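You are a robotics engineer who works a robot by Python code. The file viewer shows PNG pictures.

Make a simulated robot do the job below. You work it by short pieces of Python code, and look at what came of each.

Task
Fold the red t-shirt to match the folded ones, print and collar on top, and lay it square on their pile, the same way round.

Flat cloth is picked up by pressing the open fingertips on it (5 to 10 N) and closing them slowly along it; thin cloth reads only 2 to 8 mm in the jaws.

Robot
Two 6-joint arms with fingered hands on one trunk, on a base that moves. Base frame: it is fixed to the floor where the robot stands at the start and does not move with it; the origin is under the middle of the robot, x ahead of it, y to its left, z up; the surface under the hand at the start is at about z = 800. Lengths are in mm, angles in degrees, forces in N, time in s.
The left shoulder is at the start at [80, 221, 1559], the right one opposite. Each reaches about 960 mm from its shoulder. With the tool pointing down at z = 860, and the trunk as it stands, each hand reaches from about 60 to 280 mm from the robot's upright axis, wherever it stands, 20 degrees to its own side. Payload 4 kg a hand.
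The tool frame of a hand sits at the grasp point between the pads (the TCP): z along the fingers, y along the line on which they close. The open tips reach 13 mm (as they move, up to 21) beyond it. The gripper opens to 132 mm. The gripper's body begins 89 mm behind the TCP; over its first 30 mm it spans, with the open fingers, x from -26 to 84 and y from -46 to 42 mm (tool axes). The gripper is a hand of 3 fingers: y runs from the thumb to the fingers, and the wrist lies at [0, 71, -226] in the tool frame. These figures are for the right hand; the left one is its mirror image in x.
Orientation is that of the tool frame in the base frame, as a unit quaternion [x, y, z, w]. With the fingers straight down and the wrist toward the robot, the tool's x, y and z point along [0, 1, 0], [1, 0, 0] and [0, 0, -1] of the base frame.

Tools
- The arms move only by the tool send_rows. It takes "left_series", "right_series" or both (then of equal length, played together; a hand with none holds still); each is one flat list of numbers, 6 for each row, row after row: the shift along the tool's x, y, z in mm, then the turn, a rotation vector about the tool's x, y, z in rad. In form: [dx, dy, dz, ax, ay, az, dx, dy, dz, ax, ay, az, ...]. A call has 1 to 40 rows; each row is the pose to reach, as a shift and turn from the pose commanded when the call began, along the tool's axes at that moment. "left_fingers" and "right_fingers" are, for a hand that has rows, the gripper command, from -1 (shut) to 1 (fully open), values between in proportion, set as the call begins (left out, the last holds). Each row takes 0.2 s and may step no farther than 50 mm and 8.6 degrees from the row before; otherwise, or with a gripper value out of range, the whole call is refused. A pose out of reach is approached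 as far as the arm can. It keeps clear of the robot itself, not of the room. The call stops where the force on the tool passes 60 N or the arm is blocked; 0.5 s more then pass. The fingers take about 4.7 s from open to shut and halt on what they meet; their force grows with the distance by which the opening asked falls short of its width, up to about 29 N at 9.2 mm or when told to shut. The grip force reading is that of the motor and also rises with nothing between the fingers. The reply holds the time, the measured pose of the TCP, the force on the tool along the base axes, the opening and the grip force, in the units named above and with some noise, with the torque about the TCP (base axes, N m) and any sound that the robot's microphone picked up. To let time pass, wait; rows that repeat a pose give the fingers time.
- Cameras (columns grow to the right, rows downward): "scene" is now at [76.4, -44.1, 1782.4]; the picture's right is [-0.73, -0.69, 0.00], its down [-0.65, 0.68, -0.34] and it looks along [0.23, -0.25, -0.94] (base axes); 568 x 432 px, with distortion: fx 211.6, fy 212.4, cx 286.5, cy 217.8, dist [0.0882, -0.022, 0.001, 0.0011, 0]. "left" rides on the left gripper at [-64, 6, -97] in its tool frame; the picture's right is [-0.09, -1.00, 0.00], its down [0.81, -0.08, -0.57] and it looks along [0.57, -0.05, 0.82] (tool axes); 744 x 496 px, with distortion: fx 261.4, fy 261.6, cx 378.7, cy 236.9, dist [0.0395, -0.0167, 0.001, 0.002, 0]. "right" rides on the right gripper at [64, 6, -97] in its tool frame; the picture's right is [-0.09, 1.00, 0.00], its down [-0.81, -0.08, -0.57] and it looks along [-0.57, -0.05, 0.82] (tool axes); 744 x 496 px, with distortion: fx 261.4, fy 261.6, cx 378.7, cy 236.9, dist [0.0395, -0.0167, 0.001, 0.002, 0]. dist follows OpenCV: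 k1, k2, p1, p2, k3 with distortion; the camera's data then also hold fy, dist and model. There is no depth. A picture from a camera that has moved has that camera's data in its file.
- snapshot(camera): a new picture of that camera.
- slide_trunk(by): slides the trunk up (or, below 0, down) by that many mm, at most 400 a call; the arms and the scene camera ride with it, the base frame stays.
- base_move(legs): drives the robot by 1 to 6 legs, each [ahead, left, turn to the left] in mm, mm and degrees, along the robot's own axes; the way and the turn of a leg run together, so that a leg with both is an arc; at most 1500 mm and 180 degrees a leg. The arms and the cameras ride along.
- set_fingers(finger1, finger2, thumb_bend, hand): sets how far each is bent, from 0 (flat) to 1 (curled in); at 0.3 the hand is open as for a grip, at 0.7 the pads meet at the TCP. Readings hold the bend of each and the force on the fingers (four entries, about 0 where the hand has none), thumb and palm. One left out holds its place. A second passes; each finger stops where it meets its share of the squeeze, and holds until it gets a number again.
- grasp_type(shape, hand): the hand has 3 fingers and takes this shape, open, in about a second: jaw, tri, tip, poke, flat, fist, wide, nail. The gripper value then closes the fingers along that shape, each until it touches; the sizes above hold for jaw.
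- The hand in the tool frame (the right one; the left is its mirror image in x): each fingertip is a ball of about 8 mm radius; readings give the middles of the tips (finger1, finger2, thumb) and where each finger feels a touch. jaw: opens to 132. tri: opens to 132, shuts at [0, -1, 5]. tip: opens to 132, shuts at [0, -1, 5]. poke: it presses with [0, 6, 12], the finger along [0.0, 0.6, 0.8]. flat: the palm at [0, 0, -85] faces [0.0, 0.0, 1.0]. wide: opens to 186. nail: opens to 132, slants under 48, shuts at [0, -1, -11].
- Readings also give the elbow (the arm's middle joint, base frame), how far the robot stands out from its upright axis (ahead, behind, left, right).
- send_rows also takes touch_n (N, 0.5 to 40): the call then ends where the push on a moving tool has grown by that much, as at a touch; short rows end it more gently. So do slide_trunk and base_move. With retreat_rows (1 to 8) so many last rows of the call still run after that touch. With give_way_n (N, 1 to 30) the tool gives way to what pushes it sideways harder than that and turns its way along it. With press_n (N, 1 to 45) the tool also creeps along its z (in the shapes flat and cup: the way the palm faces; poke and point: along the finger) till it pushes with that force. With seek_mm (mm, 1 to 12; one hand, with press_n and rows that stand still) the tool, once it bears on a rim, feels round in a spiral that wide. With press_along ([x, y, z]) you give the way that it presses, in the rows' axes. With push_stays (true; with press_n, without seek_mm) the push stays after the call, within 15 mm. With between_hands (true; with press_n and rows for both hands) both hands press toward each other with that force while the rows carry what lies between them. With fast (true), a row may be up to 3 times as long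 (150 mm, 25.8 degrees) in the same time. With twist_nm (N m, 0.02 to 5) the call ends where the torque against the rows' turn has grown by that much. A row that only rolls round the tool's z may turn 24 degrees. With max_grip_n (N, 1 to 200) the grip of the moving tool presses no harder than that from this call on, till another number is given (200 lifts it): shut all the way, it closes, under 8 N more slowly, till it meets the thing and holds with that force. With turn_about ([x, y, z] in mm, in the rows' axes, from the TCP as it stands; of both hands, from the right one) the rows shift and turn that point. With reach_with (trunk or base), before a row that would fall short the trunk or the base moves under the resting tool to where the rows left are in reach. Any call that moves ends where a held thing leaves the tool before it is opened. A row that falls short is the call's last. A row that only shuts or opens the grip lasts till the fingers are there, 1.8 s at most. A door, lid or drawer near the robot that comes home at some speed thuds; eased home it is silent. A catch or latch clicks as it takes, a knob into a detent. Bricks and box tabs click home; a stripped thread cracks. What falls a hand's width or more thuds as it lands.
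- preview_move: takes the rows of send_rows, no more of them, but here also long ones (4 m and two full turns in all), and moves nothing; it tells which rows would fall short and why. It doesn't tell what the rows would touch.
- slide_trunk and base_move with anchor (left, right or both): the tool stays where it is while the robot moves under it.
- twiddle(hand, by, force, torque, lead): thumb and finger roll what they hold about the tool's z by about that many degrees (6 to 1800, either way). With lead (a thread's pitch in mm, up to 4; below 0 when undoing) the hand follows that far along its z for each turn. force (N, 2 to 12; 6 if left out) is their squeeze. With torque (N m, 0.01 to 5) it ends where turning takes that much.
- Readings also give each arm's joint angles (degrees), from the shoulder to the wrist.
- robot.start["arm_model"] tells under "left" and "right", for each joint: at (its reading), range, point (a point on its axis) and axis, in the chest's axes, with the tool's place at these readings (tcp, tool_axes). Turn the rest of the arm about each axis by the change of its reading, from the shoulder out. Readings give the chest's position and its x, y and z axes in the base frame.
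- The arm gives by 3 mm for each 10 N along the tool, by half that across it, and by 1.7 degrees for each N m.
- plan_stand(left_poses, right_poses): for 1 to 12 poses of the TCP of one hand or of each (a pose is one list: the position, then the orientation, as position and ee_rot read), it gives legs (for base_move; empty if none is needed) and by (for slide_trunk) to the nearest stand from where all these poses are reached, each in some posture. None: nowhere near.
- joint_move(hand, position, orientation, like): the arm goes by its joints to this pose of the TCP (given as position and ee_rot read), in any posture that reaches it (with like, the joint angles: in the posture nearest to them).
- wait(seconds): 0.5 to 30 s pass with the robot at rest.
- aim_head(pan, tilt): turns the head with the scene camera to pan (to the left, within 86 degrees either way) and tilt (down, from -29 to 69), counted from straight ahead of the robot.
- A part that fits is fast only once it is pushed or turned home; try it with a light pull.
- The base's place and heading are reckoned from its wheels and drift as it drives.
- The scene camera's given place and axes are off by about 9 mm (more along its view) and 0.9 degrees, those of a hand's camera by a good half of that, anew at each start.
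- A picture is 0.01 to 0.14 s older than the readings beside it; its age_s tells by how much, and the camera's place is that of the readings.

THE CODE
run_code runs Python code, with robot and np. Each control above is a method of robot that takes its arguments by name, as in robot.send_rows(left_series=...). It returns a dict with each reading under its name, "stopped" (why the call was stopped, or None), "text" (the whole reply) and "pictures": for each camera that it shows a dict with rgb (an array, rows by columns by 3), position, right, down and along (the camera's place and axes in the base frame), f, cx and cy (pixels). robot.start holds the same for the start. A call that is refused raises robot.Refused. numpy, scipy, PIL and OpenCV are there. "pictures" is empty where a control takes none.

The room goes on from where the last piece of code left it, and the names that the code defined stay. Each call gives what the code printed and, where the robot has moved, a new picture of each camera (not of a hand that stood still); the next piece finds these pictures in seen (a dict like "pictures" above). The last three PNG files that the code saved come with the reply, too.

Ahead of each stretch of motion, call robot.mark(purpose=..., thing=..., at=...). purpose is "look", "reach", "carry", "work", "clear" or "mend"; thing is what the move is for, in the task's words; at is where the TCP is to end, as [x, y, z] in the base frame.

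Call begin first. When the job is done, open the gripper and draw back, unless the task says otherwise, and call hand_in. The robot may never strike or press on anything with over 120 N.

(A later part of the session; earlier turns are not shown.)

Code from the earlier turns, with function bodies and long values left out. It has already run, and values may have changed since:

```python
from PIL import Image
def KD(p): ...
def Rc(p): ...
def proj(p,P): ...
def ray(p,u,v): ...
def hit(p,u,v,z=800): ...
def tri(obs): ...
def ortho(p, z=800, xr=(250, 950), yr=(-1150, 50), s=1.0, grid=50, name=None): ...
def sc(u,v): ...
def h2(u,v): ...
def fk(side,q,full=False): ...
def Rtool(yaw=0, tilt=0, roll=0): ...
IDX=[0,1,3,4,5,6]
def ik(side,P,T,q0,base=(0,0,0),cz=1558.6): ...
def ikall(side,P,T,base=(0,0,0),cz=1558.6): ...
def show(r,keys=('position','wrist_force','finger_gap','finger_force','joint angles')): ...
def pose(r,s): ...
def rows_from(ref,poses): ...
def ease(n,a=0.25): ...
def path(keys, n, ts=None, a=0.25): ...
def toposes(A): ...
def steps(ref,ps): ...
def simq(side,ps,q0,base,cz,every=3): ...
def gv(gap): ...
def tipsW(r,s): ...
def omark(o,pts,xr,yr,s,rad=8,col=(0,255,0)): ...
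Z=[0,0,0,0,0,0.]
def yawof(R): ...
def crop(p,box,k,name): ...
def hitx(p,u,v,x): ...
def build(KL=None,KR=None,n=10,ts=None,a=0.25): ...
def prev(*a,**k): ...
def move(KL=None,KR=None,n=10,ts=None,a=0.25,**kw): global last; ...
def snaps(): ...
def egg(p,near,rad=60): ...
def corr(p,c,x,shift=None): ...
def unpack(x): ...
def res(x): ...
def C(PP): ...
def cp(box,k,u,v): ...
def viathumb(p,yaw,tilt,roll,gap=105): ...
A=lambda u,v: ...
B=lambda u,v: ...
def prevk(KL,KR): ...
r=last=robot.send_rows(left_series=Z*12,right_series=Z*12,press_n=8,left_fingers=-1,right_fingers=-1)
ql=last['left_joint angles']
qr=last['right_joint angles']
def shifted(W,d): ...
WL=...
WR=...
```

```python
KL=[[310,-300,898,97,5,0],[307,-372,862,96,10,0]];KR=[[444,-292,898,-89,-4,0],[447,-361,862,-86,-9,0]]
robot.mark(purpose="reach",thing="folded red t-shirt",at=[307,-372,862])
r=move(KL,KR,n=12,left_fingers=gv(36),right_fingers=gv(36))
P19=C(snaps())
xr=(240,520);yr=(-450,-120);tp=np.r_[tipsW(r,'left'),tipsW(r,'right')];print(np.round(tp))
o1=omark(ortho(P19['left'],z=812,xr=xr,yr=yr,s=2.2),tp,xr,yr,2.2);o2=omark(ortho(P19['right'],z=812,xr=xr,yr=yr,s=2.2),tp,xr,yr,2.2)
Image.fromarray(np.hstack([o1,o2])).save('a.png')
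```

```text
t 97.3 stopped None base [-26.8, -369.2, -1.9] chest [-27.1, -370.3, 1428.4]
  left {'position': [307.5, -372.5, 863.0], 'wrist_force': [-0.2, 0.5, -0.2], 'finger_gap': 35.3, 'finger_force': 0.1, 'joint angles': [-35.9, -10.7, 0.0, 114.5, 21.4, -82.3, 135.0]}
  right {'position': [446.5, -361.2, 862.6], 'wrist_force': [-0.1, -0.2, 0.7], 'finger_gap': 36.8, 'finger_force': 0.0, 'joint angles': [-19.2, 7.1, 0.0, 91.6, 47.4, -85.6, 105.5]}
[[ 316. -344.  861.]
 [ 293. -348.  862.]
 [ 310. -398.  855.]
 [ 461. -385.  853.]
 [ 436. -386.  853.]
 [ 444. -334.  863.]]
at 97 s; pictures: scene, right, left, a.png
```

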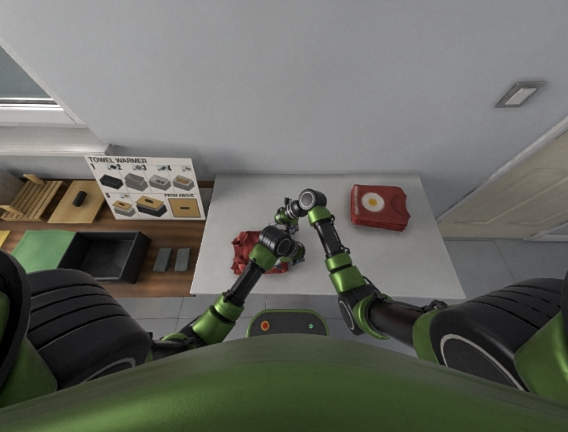

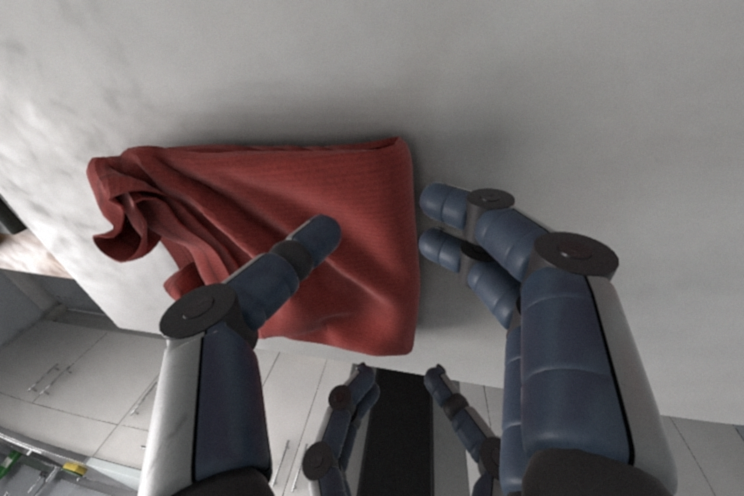

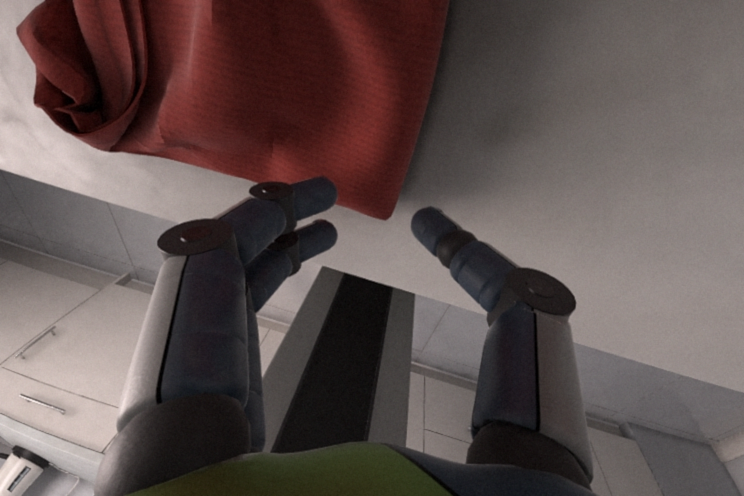

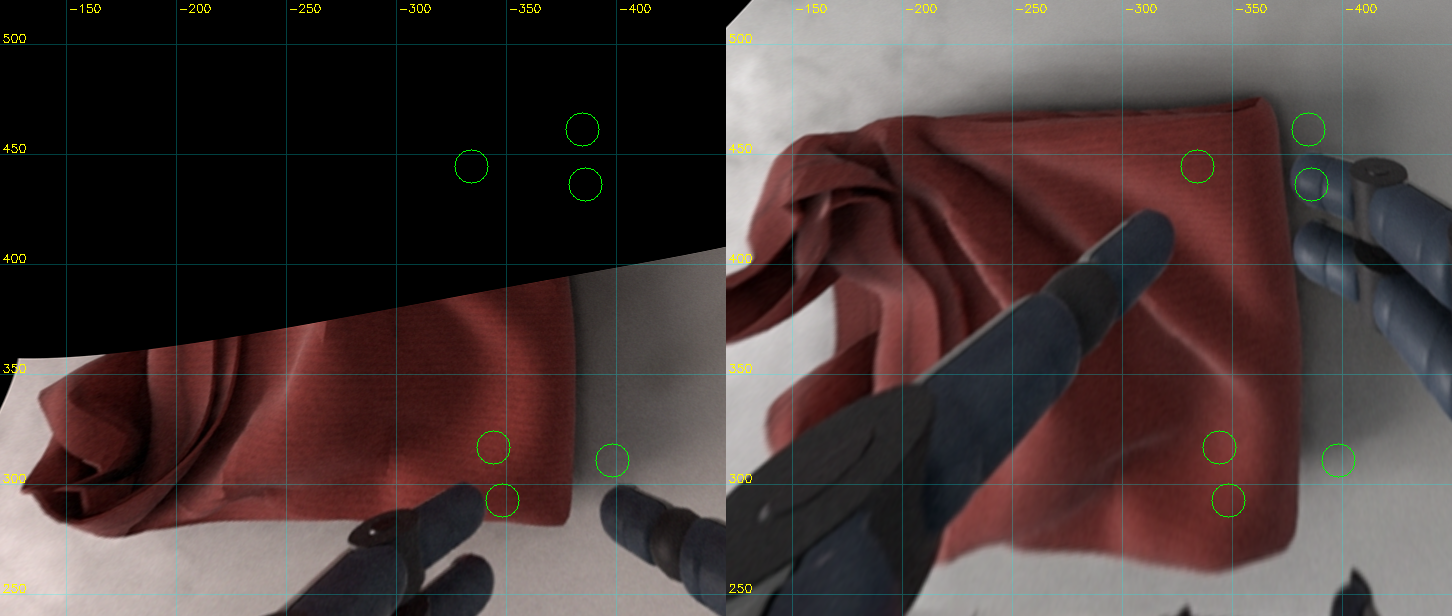

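```python
robot.mark(purpose="reach",thing="folded red t-shirt",at=[309,-365,821])
r=move([[309,-365.5,832,94,10,0]],[[447,-358,832,-86,-9,0]],n=4)
r=last=robot.send_rows(left_series=Z*9,right_series=Z*9,press_n=7);show(r,('position','wrist_force','ft_torque','finger_gap'));print(np.round(np.r_[tipsW(r,'left'),tipsW(r,'right')],1))
```

```text
t 98.7 stopped None base [-26.8, -369.2, -1.9] chest [-27.1, -370.3, 1428.4]
  left {'position': [308.8, -364.9, 831.6], 'wrist_force': [-1.1, 0.2, -0.2], 'finger_gap': 35.3, 'finger_force': 0.0, 'joint angles': [-34.7, -11.1, 0.0, 109.7, 22.6, -79.3, 129.9]}
  right {'position': [446.6, -357.9, 832.3], 'wrist_force': [0.3, -0.4, 0.8], 'finger_gap': 36.8, 'finger_force': 0.1, 'joint angles': [-19.5, 7.4, 0.0, 86.1, 47.8, -82.2, 101.6]}
t 101.1 stopped None base [-26.8, -369.2, -1.9] chest [-28.1, -370.5, 1428.4]
  left {'position': [308.8, -363.3, 819.1], 'wrist_force': [-0.9, 0.0, 7.1], 'ft_torque': [-0.24, -0.05, -0.03], 'finger_gap': 35.7}
  right {'position': [446.7, -355.7, 818.1], 'wrist_force': [0.0, -1.1, 4.4], 'ft_torque': [0.03, -0.01, 0.03], 'finger_gap': 34.6}
[[ 318.4 -335.5  817.9]
 [ 295.2 -338.2  818.3]
 [ 310.4 -388.7  810.9]
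 [ 461.7 -379.   808.8]
 [ 436.6 -380.7  808.6]
 [ 444.9 -328.9  817.2]]
at 101 s; pictures: scene, right, left
```

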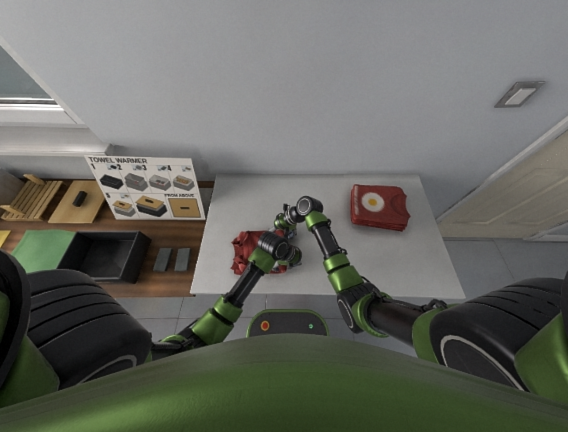

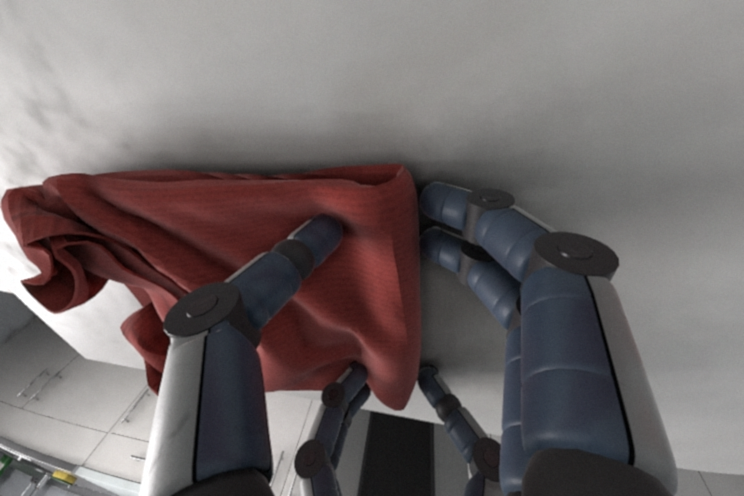

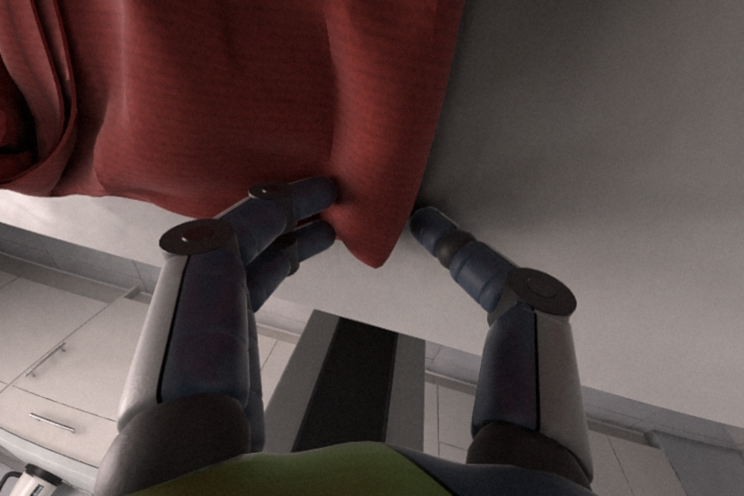

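```python
robot.mark(purpose="work",thing="folded red t-shirt",at=r['left_position'])
r=last=robot.send_rows(left_series=Z*12,right_series=Z*12,press_n=6,left_fingers=-1,right_fingers=-1);show(r,('position','wrist_force','finger_gap','finger_force','fingertips'))
P20=C(snaps());crop(P20['right'],(240,130,520,440),3,'a.png');crop(P20['left'],(260,100,500,320),4,'b.png')
```

```text
t 106.0 stopped None base [-26.8, -369.2, -1.9] chest [-27.9, -370.1, 1428.4]
  left {'position': [308.7, -362.2, 819.5], 'wrist_force': [1.0, 1.9, 6.7], 'finger_gap': 4.5, 'finger_force': 29.1, 'fingertips': [[-12.0, 15.8, 4.1], [11.8, 11.2, 6.1], [-0.4, -4.7, 2.6]]}
  right {'position': [446.4, -354.6, 816.9], 'wrist_force': [-0.6, -0.4, 5.5], 'finger_gap': 6.6, 'finger_force': 29.2, 'fingertips': [[11.6, 1.2, 5.3], [-12.4, 1.9, 4.0], [-0.1, -18.4, 3.1]]}
at 106 s; pictures: scene, right, left, a.png, b.png
```

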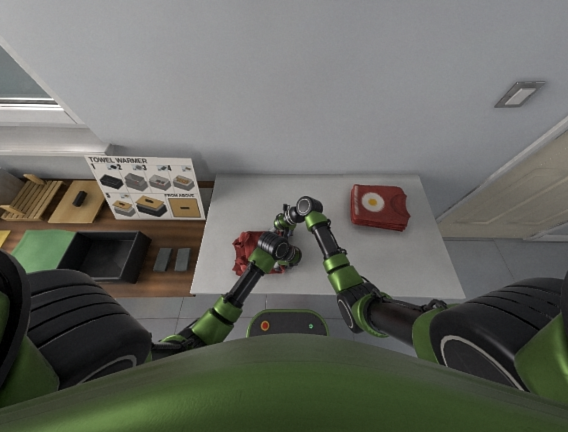

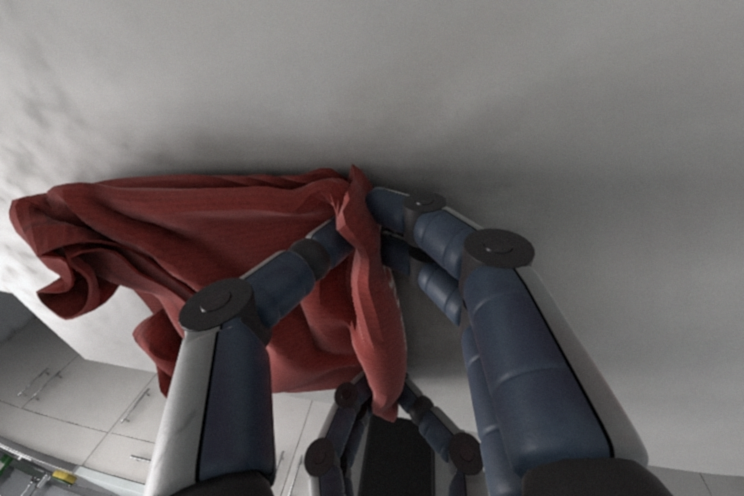

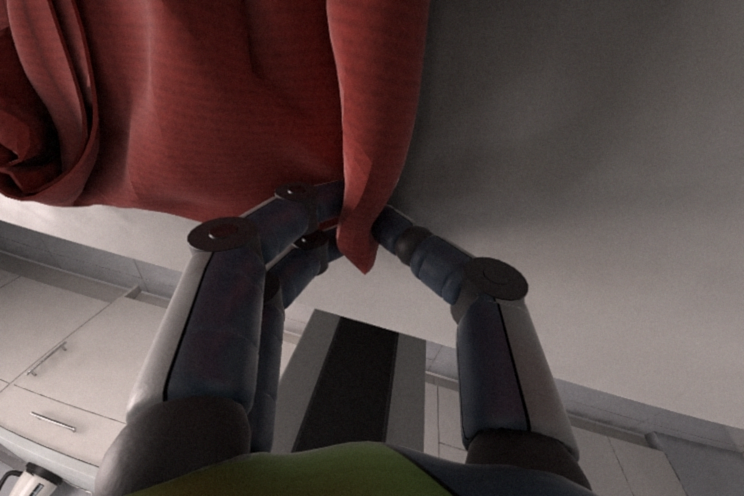

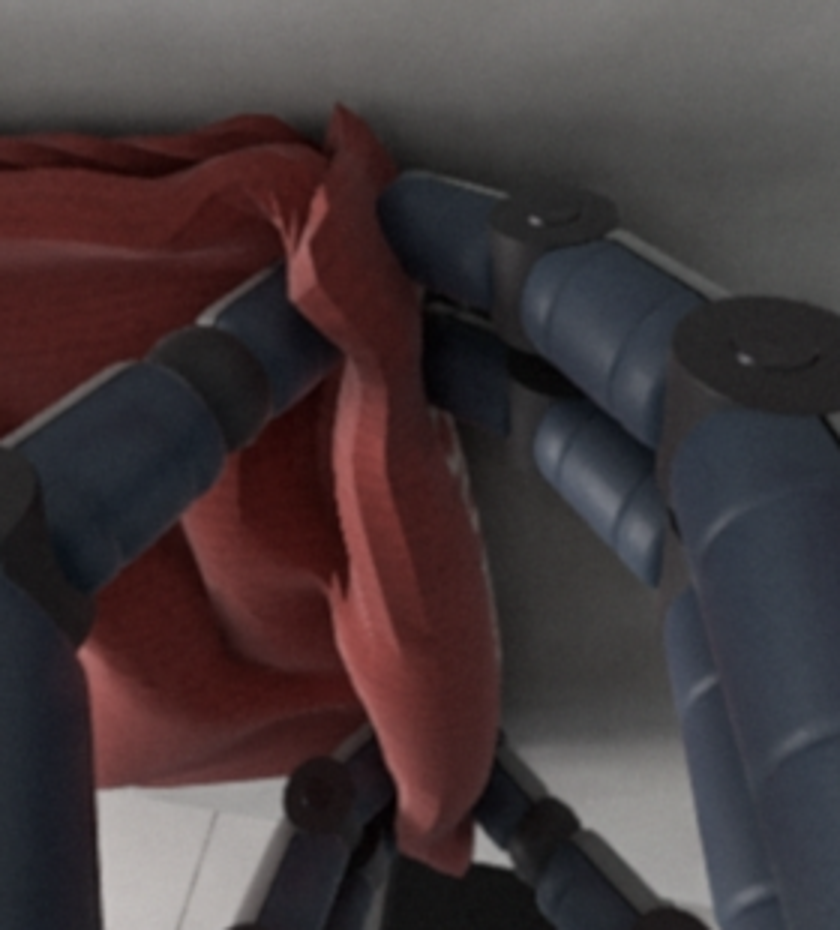

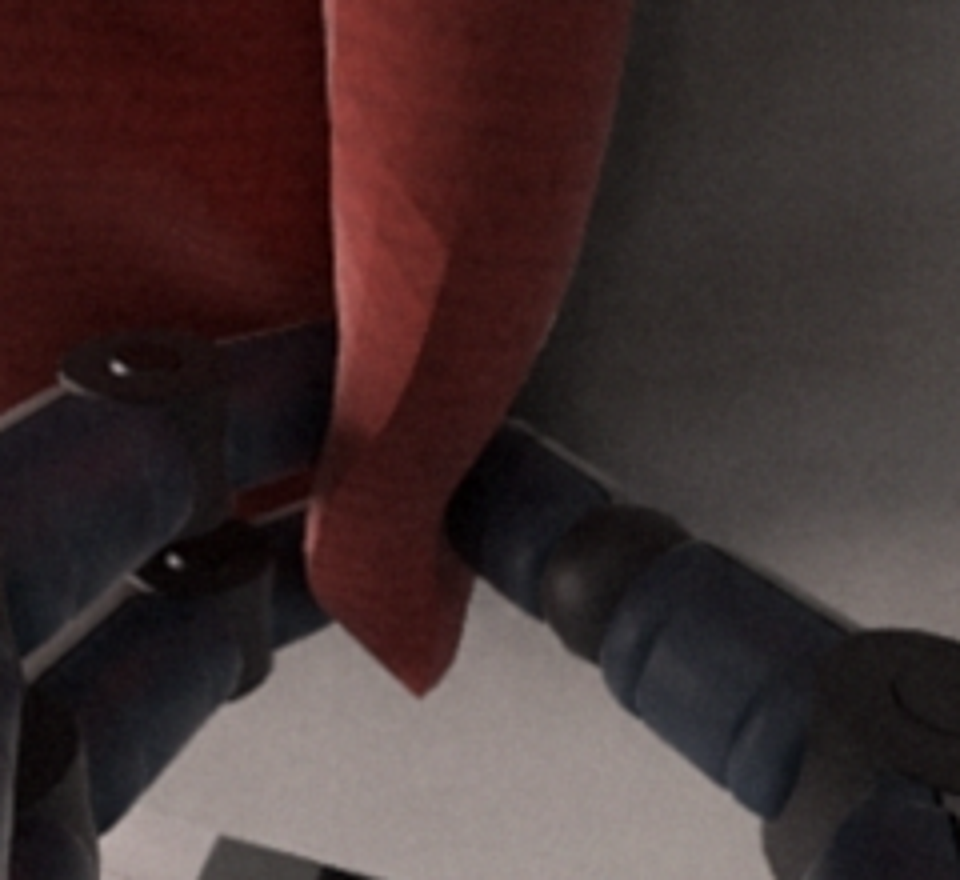

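```python
def pair(c,ang,yl,tl,yr,tr,half=69):
    d=half*np.array([np.cos(np.radians(ang)),np.sin(np.radians(ang))])
    return [c[0]-d[0],c[1]-d[1],c[2],yl,tl,0],[c[0]+d[0],c[1]+d[1],c[2],yr,tr,0]
W=[pair((379,-352,880),3,95,4,-87,-7),pair((384,-350,960),3,97,-4,-90,-6),pair((405,-358,1045),2,100,-10,-94,-8),pair((480,-395,1112),-2,102,-10,-100,-8)]
KL=[w[0] for w in W];KR=[w[1] for w in W]
prev(KL,KR,n=20)
```

```text
every row is in reach
left fingertips at the last pose, as now bent (base frame): [[420.0, -376.0, 1104.0], [397.0, -384.0, 1102.0], [412.0, -397.0, 1109.0]]
right fingertips at the last pose, as now bent (base frame): [[560.0, -400.0, 1105.0], [536.0, -397.0, 1105.0], [552.0, -379.0, 1109.0]]
at 106 s; pictures: scene
```

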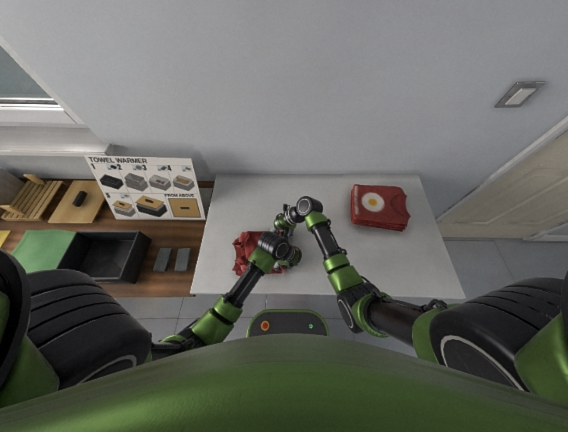

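```python
robot.mark(purpose="carry",thing="folded red t-shirt",at=[411,-393,1112])
r=move(KL,KR,n=20)
P21=C(snaps());crop(P21['right'],(260,40,500,420),3,'a.png');crop(P21['left'],(240,0,500,320),3,'b.png');crop(P21['scene'],(230,140,360,300),6,'c.png')
```

```text
t 110.5 stopped None base [-26.8, -369.2, -1.9] chest [-25.3, -370.5, 1428.3]
  left {'position': [411.1, -391.4, 1109.8], 'wrist_force': [-0.8, 0.8, -1.9], 'finger_gap': 4.2, 'finger_force': 28.6, 'joint angles': [-20.0, 12.1, 0.0, 130.8, 41.4, -104.4, 148.7]}
  right {'position': [548.5, -396.9, 1109.9], 'wrist_force': [-0.2, -0.2, -0.1], 'finger_gap': 6.6, 'finger_force': 28.5, 'joint angles': [-13.2, 29.4, 0.0, 103.5, 45.6, -104.9, 134.9]}
at 111 s; pictures: scene, right, left, a.png, b.png, c.png
```

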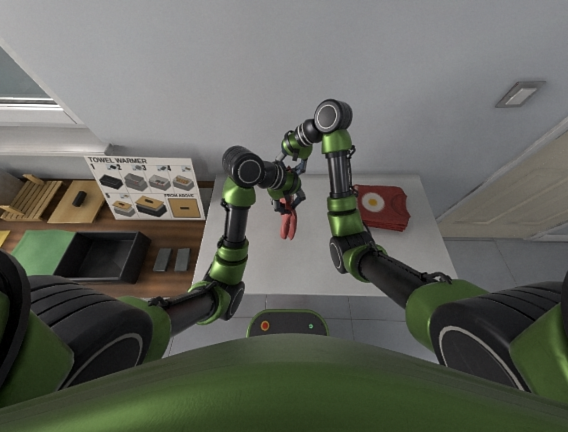

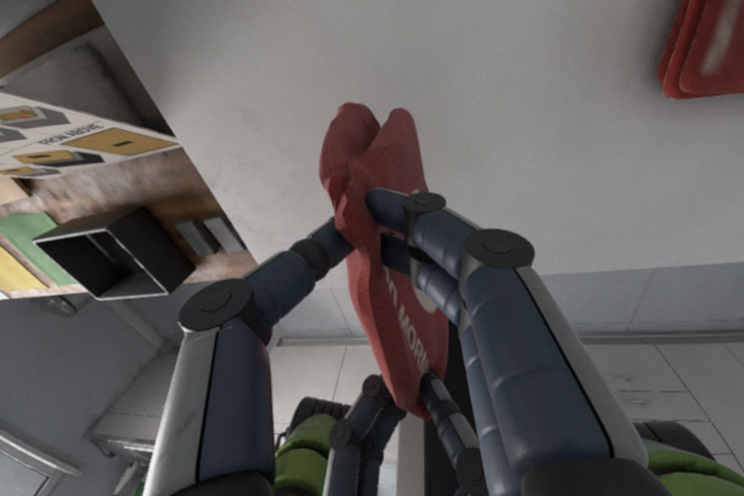

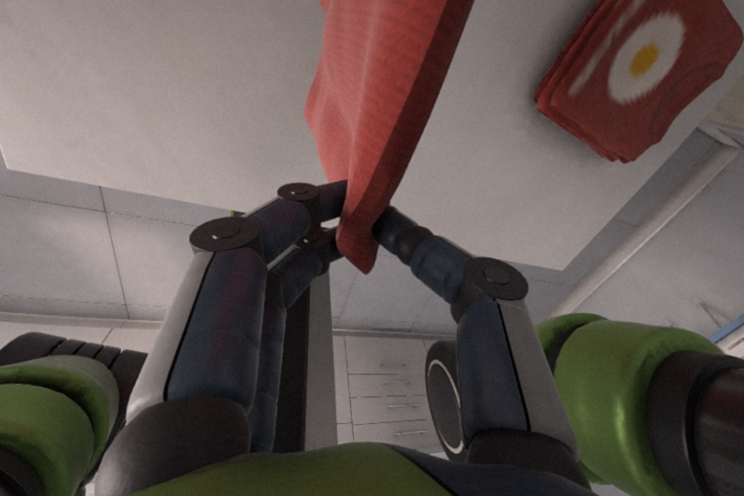

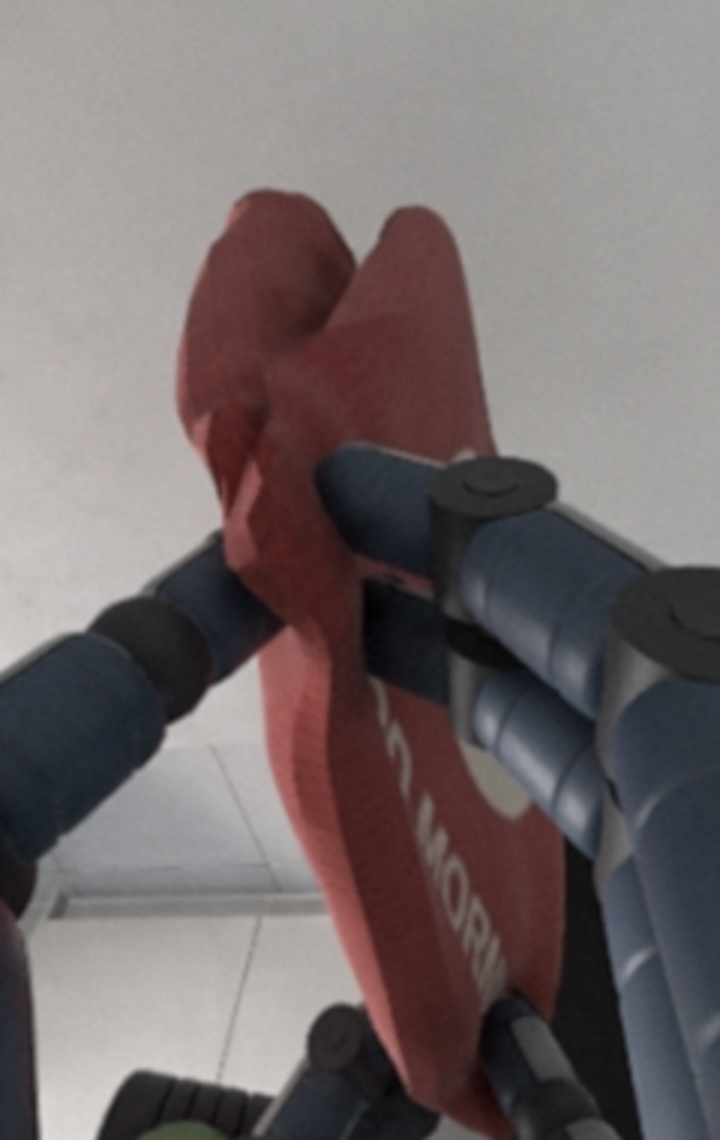

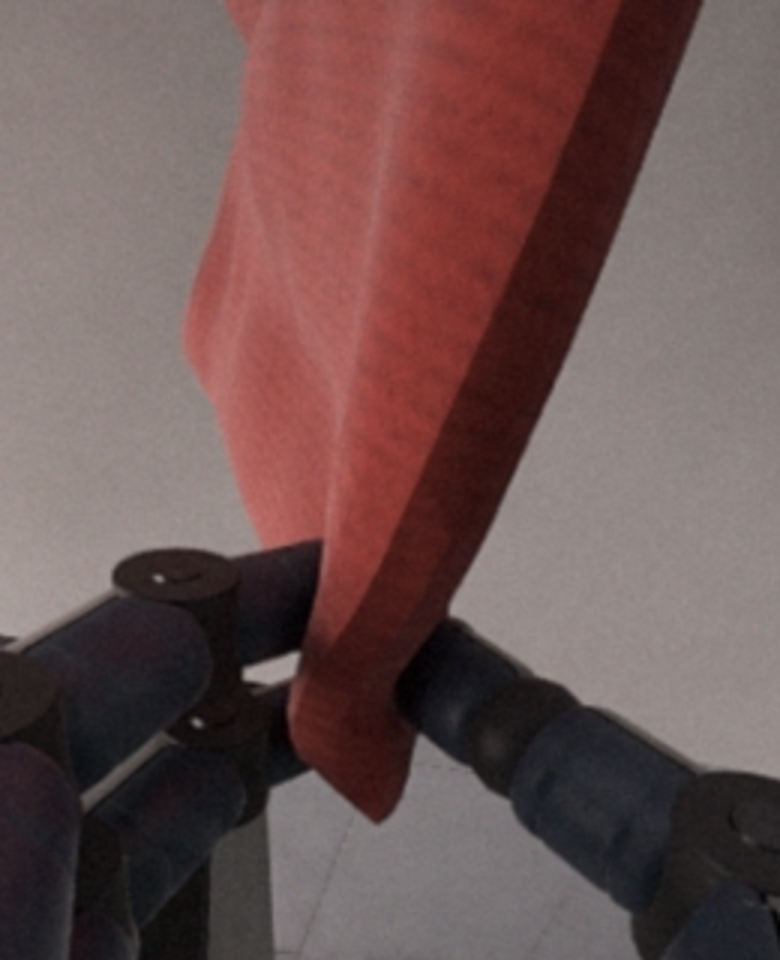

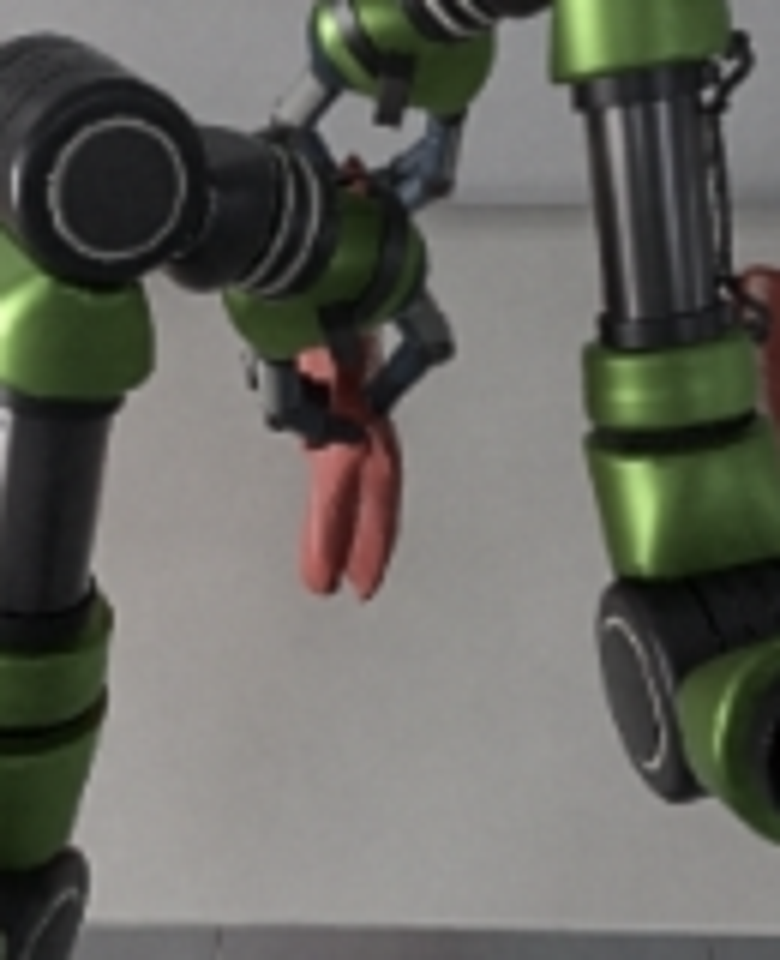

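```python
robot.mark(purpose="carry",thing="folded red t-shirt",at=[446,-692,1110])
r=last=robot.base_move(legs=[[45,-299,0]]);show(r)
P22=C(snaps())
xr=(430,740);yr=(-980,-620)
o=[ortho(P22[c],z=854,xr=xr,yr=yr,s=1.4) for c in('scene','left','right')]
Image.fromarray(np.hstack(o)).save('a.png')
```

```text
t 113.4 stopped None base [7.8, -675.2, -1.3] chest [10.6, -667.2, 1428.3]
  left {'position': [447.1, -686.6, 1110.3], 'wrist_force': [-0.1, 0.6, -1.4], 'finger_gap': 4.2, 'finger_force': 29.2, 'joint angles': [-20.2, 12.3, 0.0, 130.8, 41.1, -104.7, 148.8]}
  right {'position': [584.9, -690.7, 1110.2], 'wrist_force': [0.0, -0.8, -0.3], 'finger_gap': 6.6, 'finger_force': 28.7, 'joint angles': [-13.3, 29.4, 0.0, 103.5, 45.5, -104.9, 134.9]}
at 114 s; pictures: scene, right, left, a.png
```

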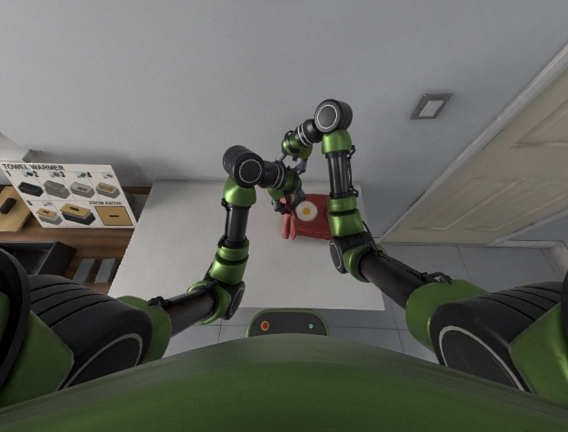

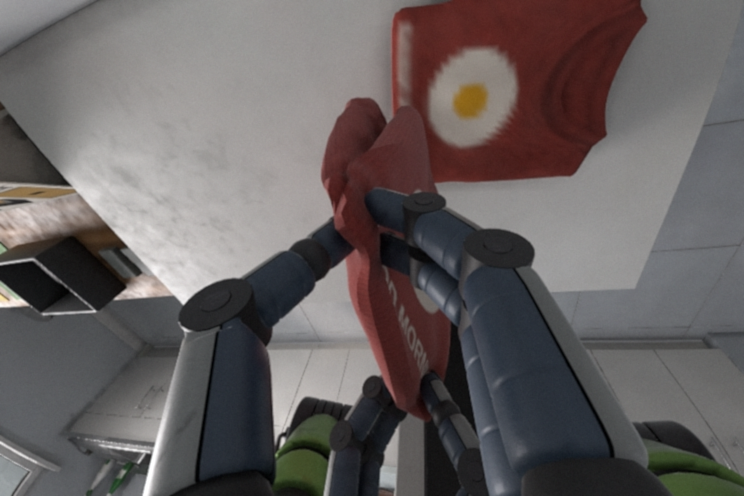

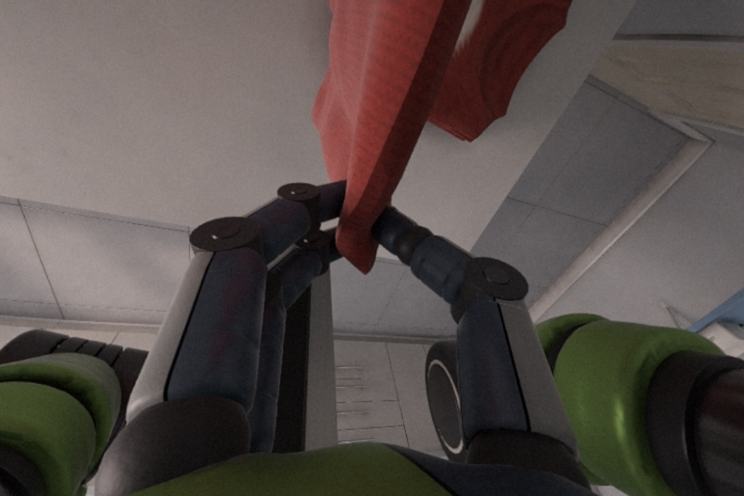

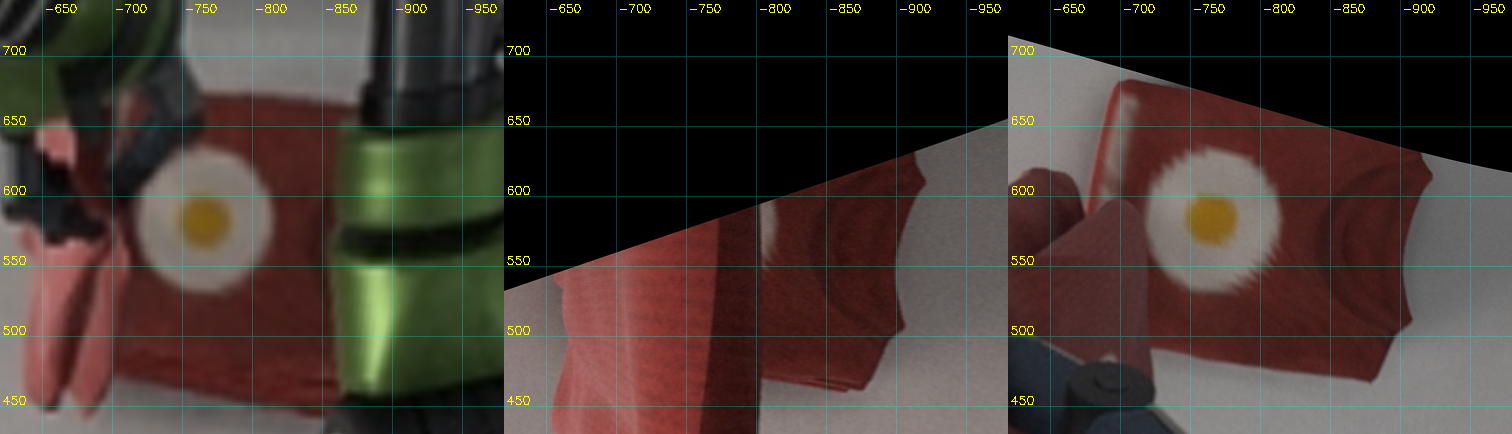

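```python
OFF={'left':np.array([0,4.4,4]),'right':np.array([0,-8.4,4])}
pcs={s:pose(last,s)[0]+pose(last,s)[1]@OFF[s] for s in OFF};print(pcs,np.linalg.norm(pcs['left']-pcs['right']))
def pair2(c,ang,yl,tl,yr,tr,half=69):
    d=half*np.array([np.cos(np.radians(ang)),np.sin(np.radians(ang)),0]);c=np.array(c,float)
    return [*(c-d-Rtool(yl,tl)@OFF['left']),yl,tl,0],[*(c+d-Rtool(yr,tr)@OFF['right']),yr,tr,0]
ax=lambda y:585.3+(y+708.7)*0.128
W1=[pair2((540,-830,1110),-6,95,-14,-105,-13),pair2((ax(-950),-950,1098),-9.3,87,-18,-107,-17)]
W2=[pair2((ax(-940),-940,1077),-9.3,86,-19,-106,-14),pair2((ax(-885),-885,1032),-9.3,85,-21,-104,-6),pair2((ax(-800),-800,958),-9.3,83,-26,-101,7),pair2((ax(-742),-742,904),-9.3,82,-32,-99,19),pair2((ax(-711),-711,884),-9.3,82,-36,-99,27)]
prev([w[0] for w in W1+W2],[w[1] for w in W1+W2],n=40)
```

```text
{'left': array([ 446.33854238, -683.06553814, 1105.5790084 ]), 'right': array([ 586.39609516, -681.96575233, 1107.36546002])} 140.07326306910105
every row is in reach
left fingertips at the last pose, as now bent (base frame): [[530.0, -696.0, 879.0], [506.0, -696.0, 879.0], [516.0, -708.0, 891.0]]
right fingertips at the last pose, as now bent (base frame): [[664.0, -735.0, 887.0], [640.0, -731.0, 888.0], [654.0, -716.0, 882.0]]
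at 116 s; pictures: scene
```

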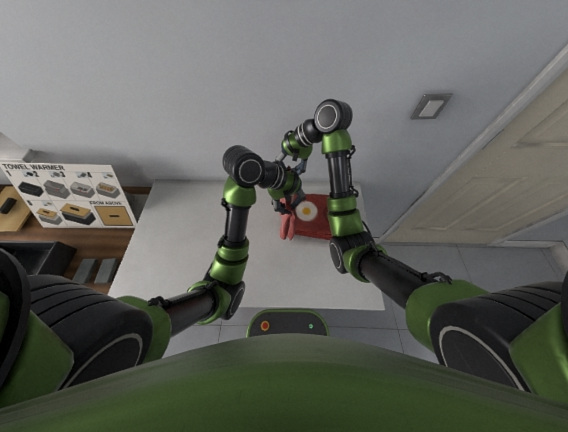

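```python
robot.mark(purpose="carry",thing="folded red t-shirt",at=[float(x) for x in W2[-1][0][:3]])
r=move([w[0] for w in W1],[w[1] for w in W1],n=16,a=0.3)
P23=C(snaps());crop(P23['scene'],(280,120,440,270),6,'a.png')
```

```text
t 120.8 stopped None base [7.9, -675.6, -1.3] chest [11.0, -673.1, 1428.4]
  left {'position': [485.7, -944.8, 1102.1], 'wrist_force': [-0.5, 0.7, -1.3], 'finger_gap': 4.2, 'finger_force': 29.1, 'joint angles': [-40.3, 32.0, 0.0, 93.3, 41.6, -82.7, 140.2]}
  right {'position': [620.1, -972.9, 1097.9], 'wrist_force': [-0.2, 0.9, 0.2], 'finger_gap': 6.6, 'finger_force': 28.8, 'joint angles': [20.9, 32.7, 0.0, 91.7, 64.2, -112.2, 117.6]}
at 121 s; pictures: scene, right, left, a.png
```

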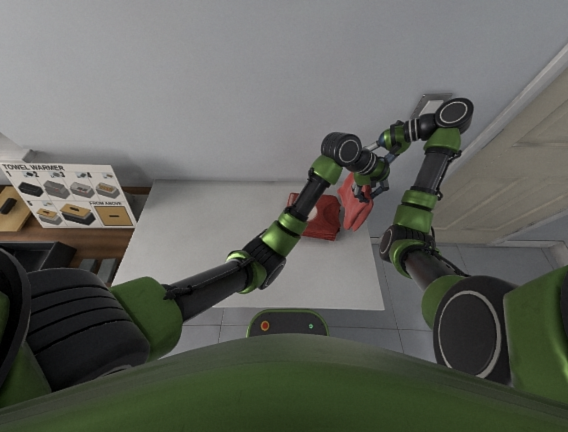

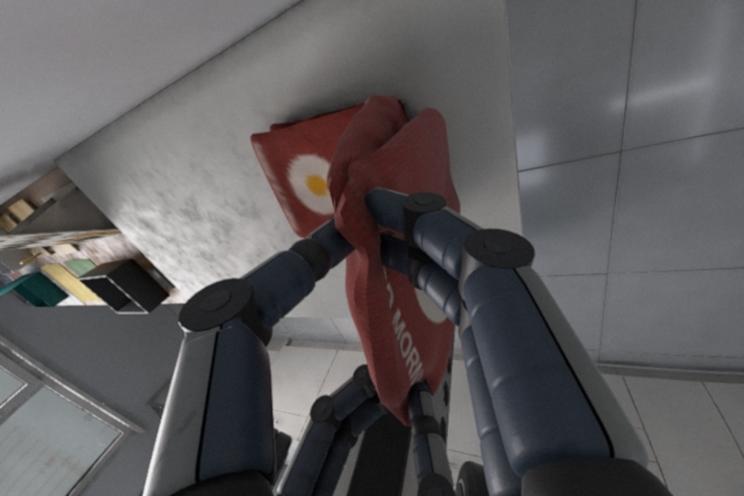

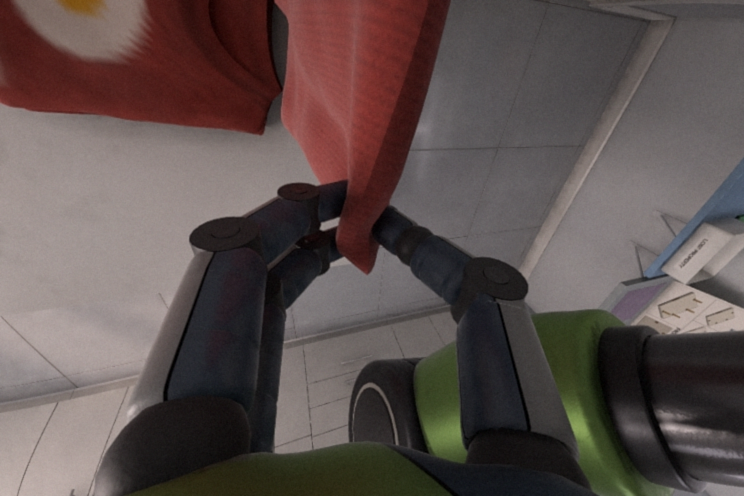

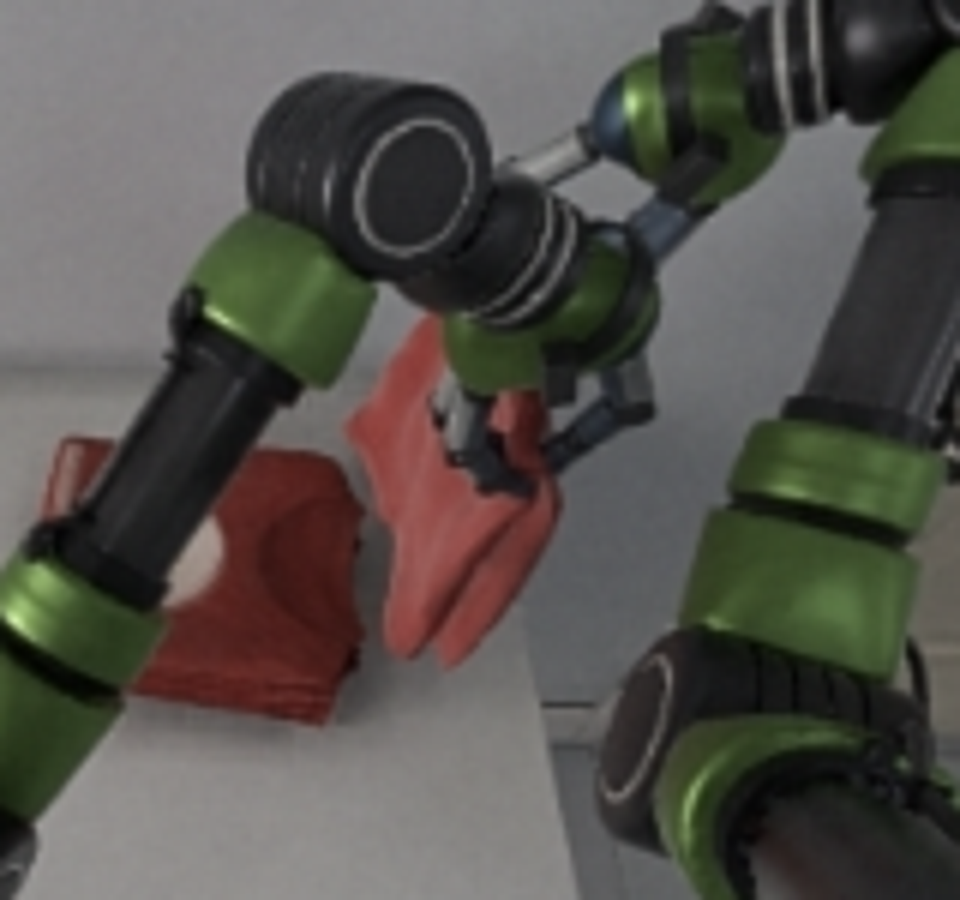

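```python
Sx=lambda u,v:(P23['scene'],*cp((280,120),6,u,v))
print('near hem',np.round(hitx(*Sx(405,660),466)),'near shoulder',np.round(hitx(*Sx(450,668),466)),'far hem',np.round(hitx(*Sx(345,430),640)))
for uv in((371,97),(362,105)):print(tri([Sx(345,430),(P23['right'],*uv)]))
print(tri([Sx(405,660),(P23['left'],281,120)]))
```

```text
near hem [ 466. -920.  896.] near shoulder [ 466. -953.  882.] far hem [ 640. -899.  914.]
(array([ 665.67122823, -909.08883732,  879.040181  ]), [array([-0.2, -0.1]), array([0.8, 0.3])])
(array([ 660.18463146, -903.47154453,  890.95151922]), [array([-0.7, -0.7]), array([3.8, 1.6])])
(array([ 478.54201234, -916.02018335,  877.94884143]), [array([-2.5, -0.8]), array([9.4, 4.5])])
at 121 s; pictures: none, as the robot has not moved
```

```python
W2=[pair2((ax(-962),-962,1075),-9.3,86,-18,-107,-16,69.5),pair2((ax(-958),-958,1050),-9.3,86,-19,-106,-13,69.5),pair2((ax(-915),-915,1030),-9.3,85,-20,-105,-8,69.5),pair2((ax(-860),-860,994),-9.3,84,-23,-103,-1,69.5),pair2((ax(-800),-800,951),-9.3,83,-27,-101,8,69.5),pair2((ax(-745),-745,905),-9.3,82,-32,-99,19,69.5),pair2((ax(-713),-713,885),-9.3,82,-36,-99,27,69.5)]
KL=[w[0] for w in W2];KR=[w[1] for w in W2]
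t=robot.preview_move(**build(KL,KR,n=28,a=0.2))['text'];print(t)
if t.startswith('every row'):
    robot.mark(purpose="carry",thing="folded red t-shirt",at=[float(x) for x in KL[-1][:3]])
    r=move(KL,KR,n=28,a=0.2)
    P24=C(snaps())
    xr=(430,740);yr=(-980,-620)
    Image.fromarray(np.hstack([ortho(P24[c],z=868,xr=xr,yr=yr,s=2) for c in('scene','right')])).save('a.png')
```

```text
every row is in reach
left fingertips at the last pose, as now bent (base frame): [[531.0, -696.0, 880.0], [507.0, -696.0, 880.0], [517.0, -708.0, 893.0]]
right fingertips at the last pose, as now bent (base frame): [[666.0, -734.0, 890.0], [642.0, -731.0, 891.0], [657.0, -715.0, 884.0]]
t 129.0 stopped None base [7.9, -675.6, -1.3] chest [11.1, -670.5, 1428.4]
  left {'position': [517.7, -703.0, 891.7], 'wrist_force': [-0.8, 1.4, -1.6], 'finger_gap': 4.2, 'finger_force': 29.7, 'joint angles': [-6.5, 11.3, 0.0, 79.4, 75.9, -90.3, 90.3]}
  right {'position': [654.3, -729.1, 893.5], 'wrist_force': [-0.5, 0.2, 1.1], 'finger_gap': 7.0, 'finger_force': 29.1, 'joint angles': [-20.9, 39.5, 0.0, 51.1, 11.5, -83.9, 118.2]}
at 129 s; pictures: scene, right, left, a.png
```

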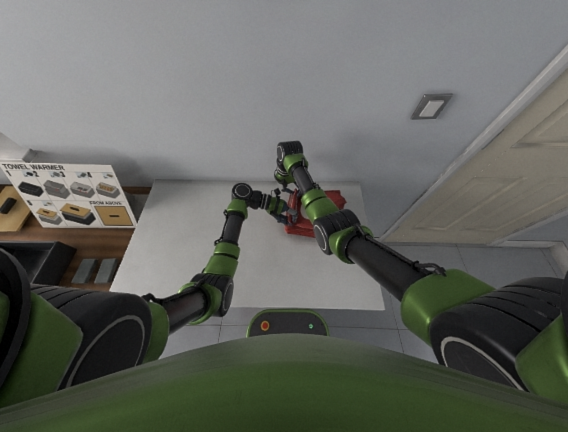

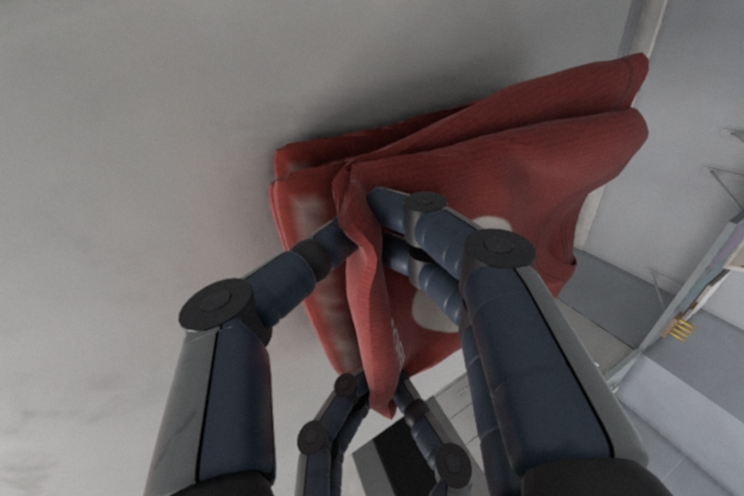

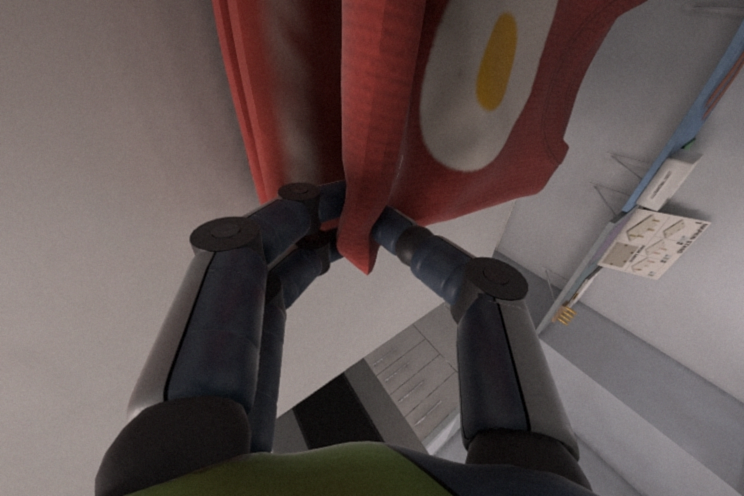

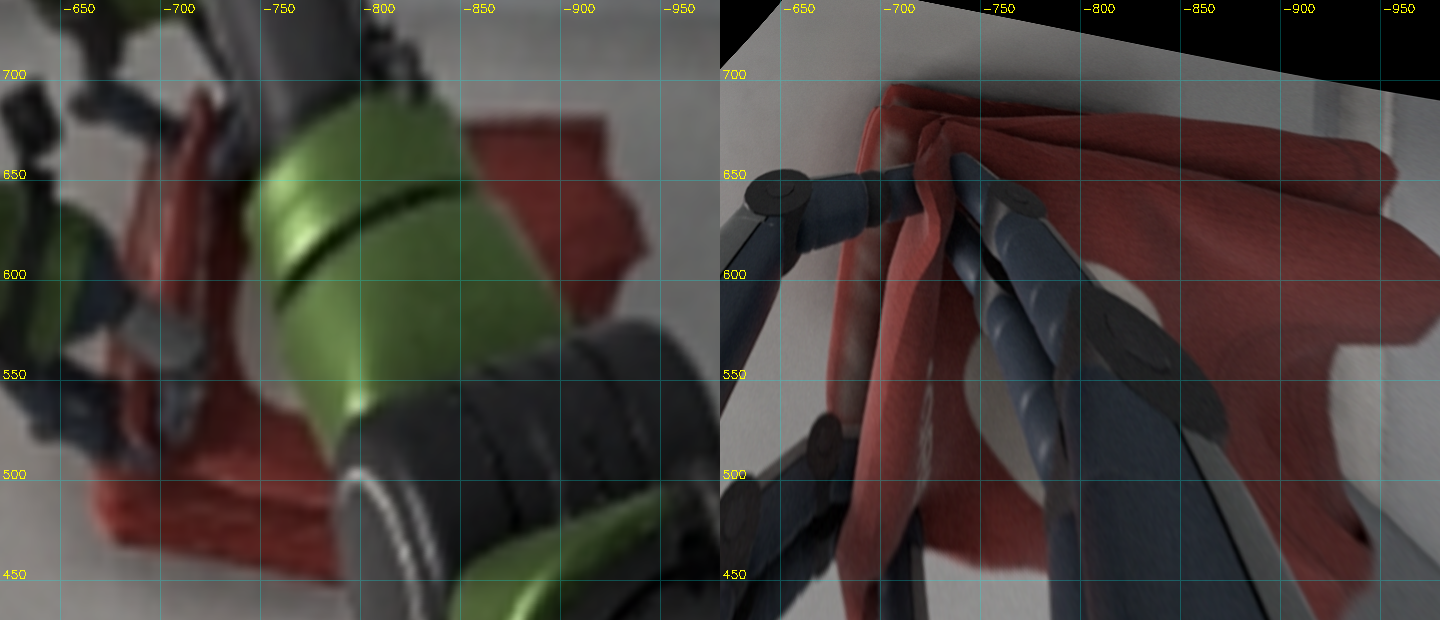

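```python
crop(P24['right'],(250,30,680,440),3,'a.png');crop(P24['scene'],(270,170,370,250),10,'b.png');crop(P24['left'],(200,0,680,290),3,'c.png')
s_=lambda X:(P24['scene'],*proj(P24['scene'],X)[0])
print('far hem',tri([s_([681,-923,868]),(P24['right'],644,55)]))
print('far neck',tri([s_([616,-945,868]),(P24['right'],646,130)]))
print('near neck',tri([(P24['left'],568,147),(P24['right'],577,263)]))
print('fold far',tri([s_([697,-721,868]),(P24['right'],350,158)]))
print('fold near',tri([(P24['left'],368,274),(P24['right'],390,417)]))
print('yolk',hit(P24['left'],496,62,870),hit(P24['left'],496,62,878))
```

```text
far hem (array([ 672.65755597, -919.3706827 ,  880.54128244]), [array([ 0. , -0.1]), array([-1.2,  0.9])])
far neck (array([ 614.66880882, -945.23496613,  879.82198886]), [array([ 0.8, -1.2]), array([-10.5,   5.9])])
near neck (array([ 499.14841826, -916.7738715 ,  881.94572596]), [array([0.4, 0.1]), array([-0.4, -0.2])])
fold far (array([ 687.95268756, -724.52070377,  882.42395157]), [array([ 1. , -0.3]), array([-10. ,   5.8])])
fold near (array([ 496.99163519, -692.28863933,  898.37142958]), [array([-2. , -0.8]), array([1.3, 0.6])])
yolk [ 570.72469942 -800.85948917  870.        ] [ 572.31084001 -789.05006068  878.        ]
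at 129 s; pictures: a.png, b.png, c.png
```

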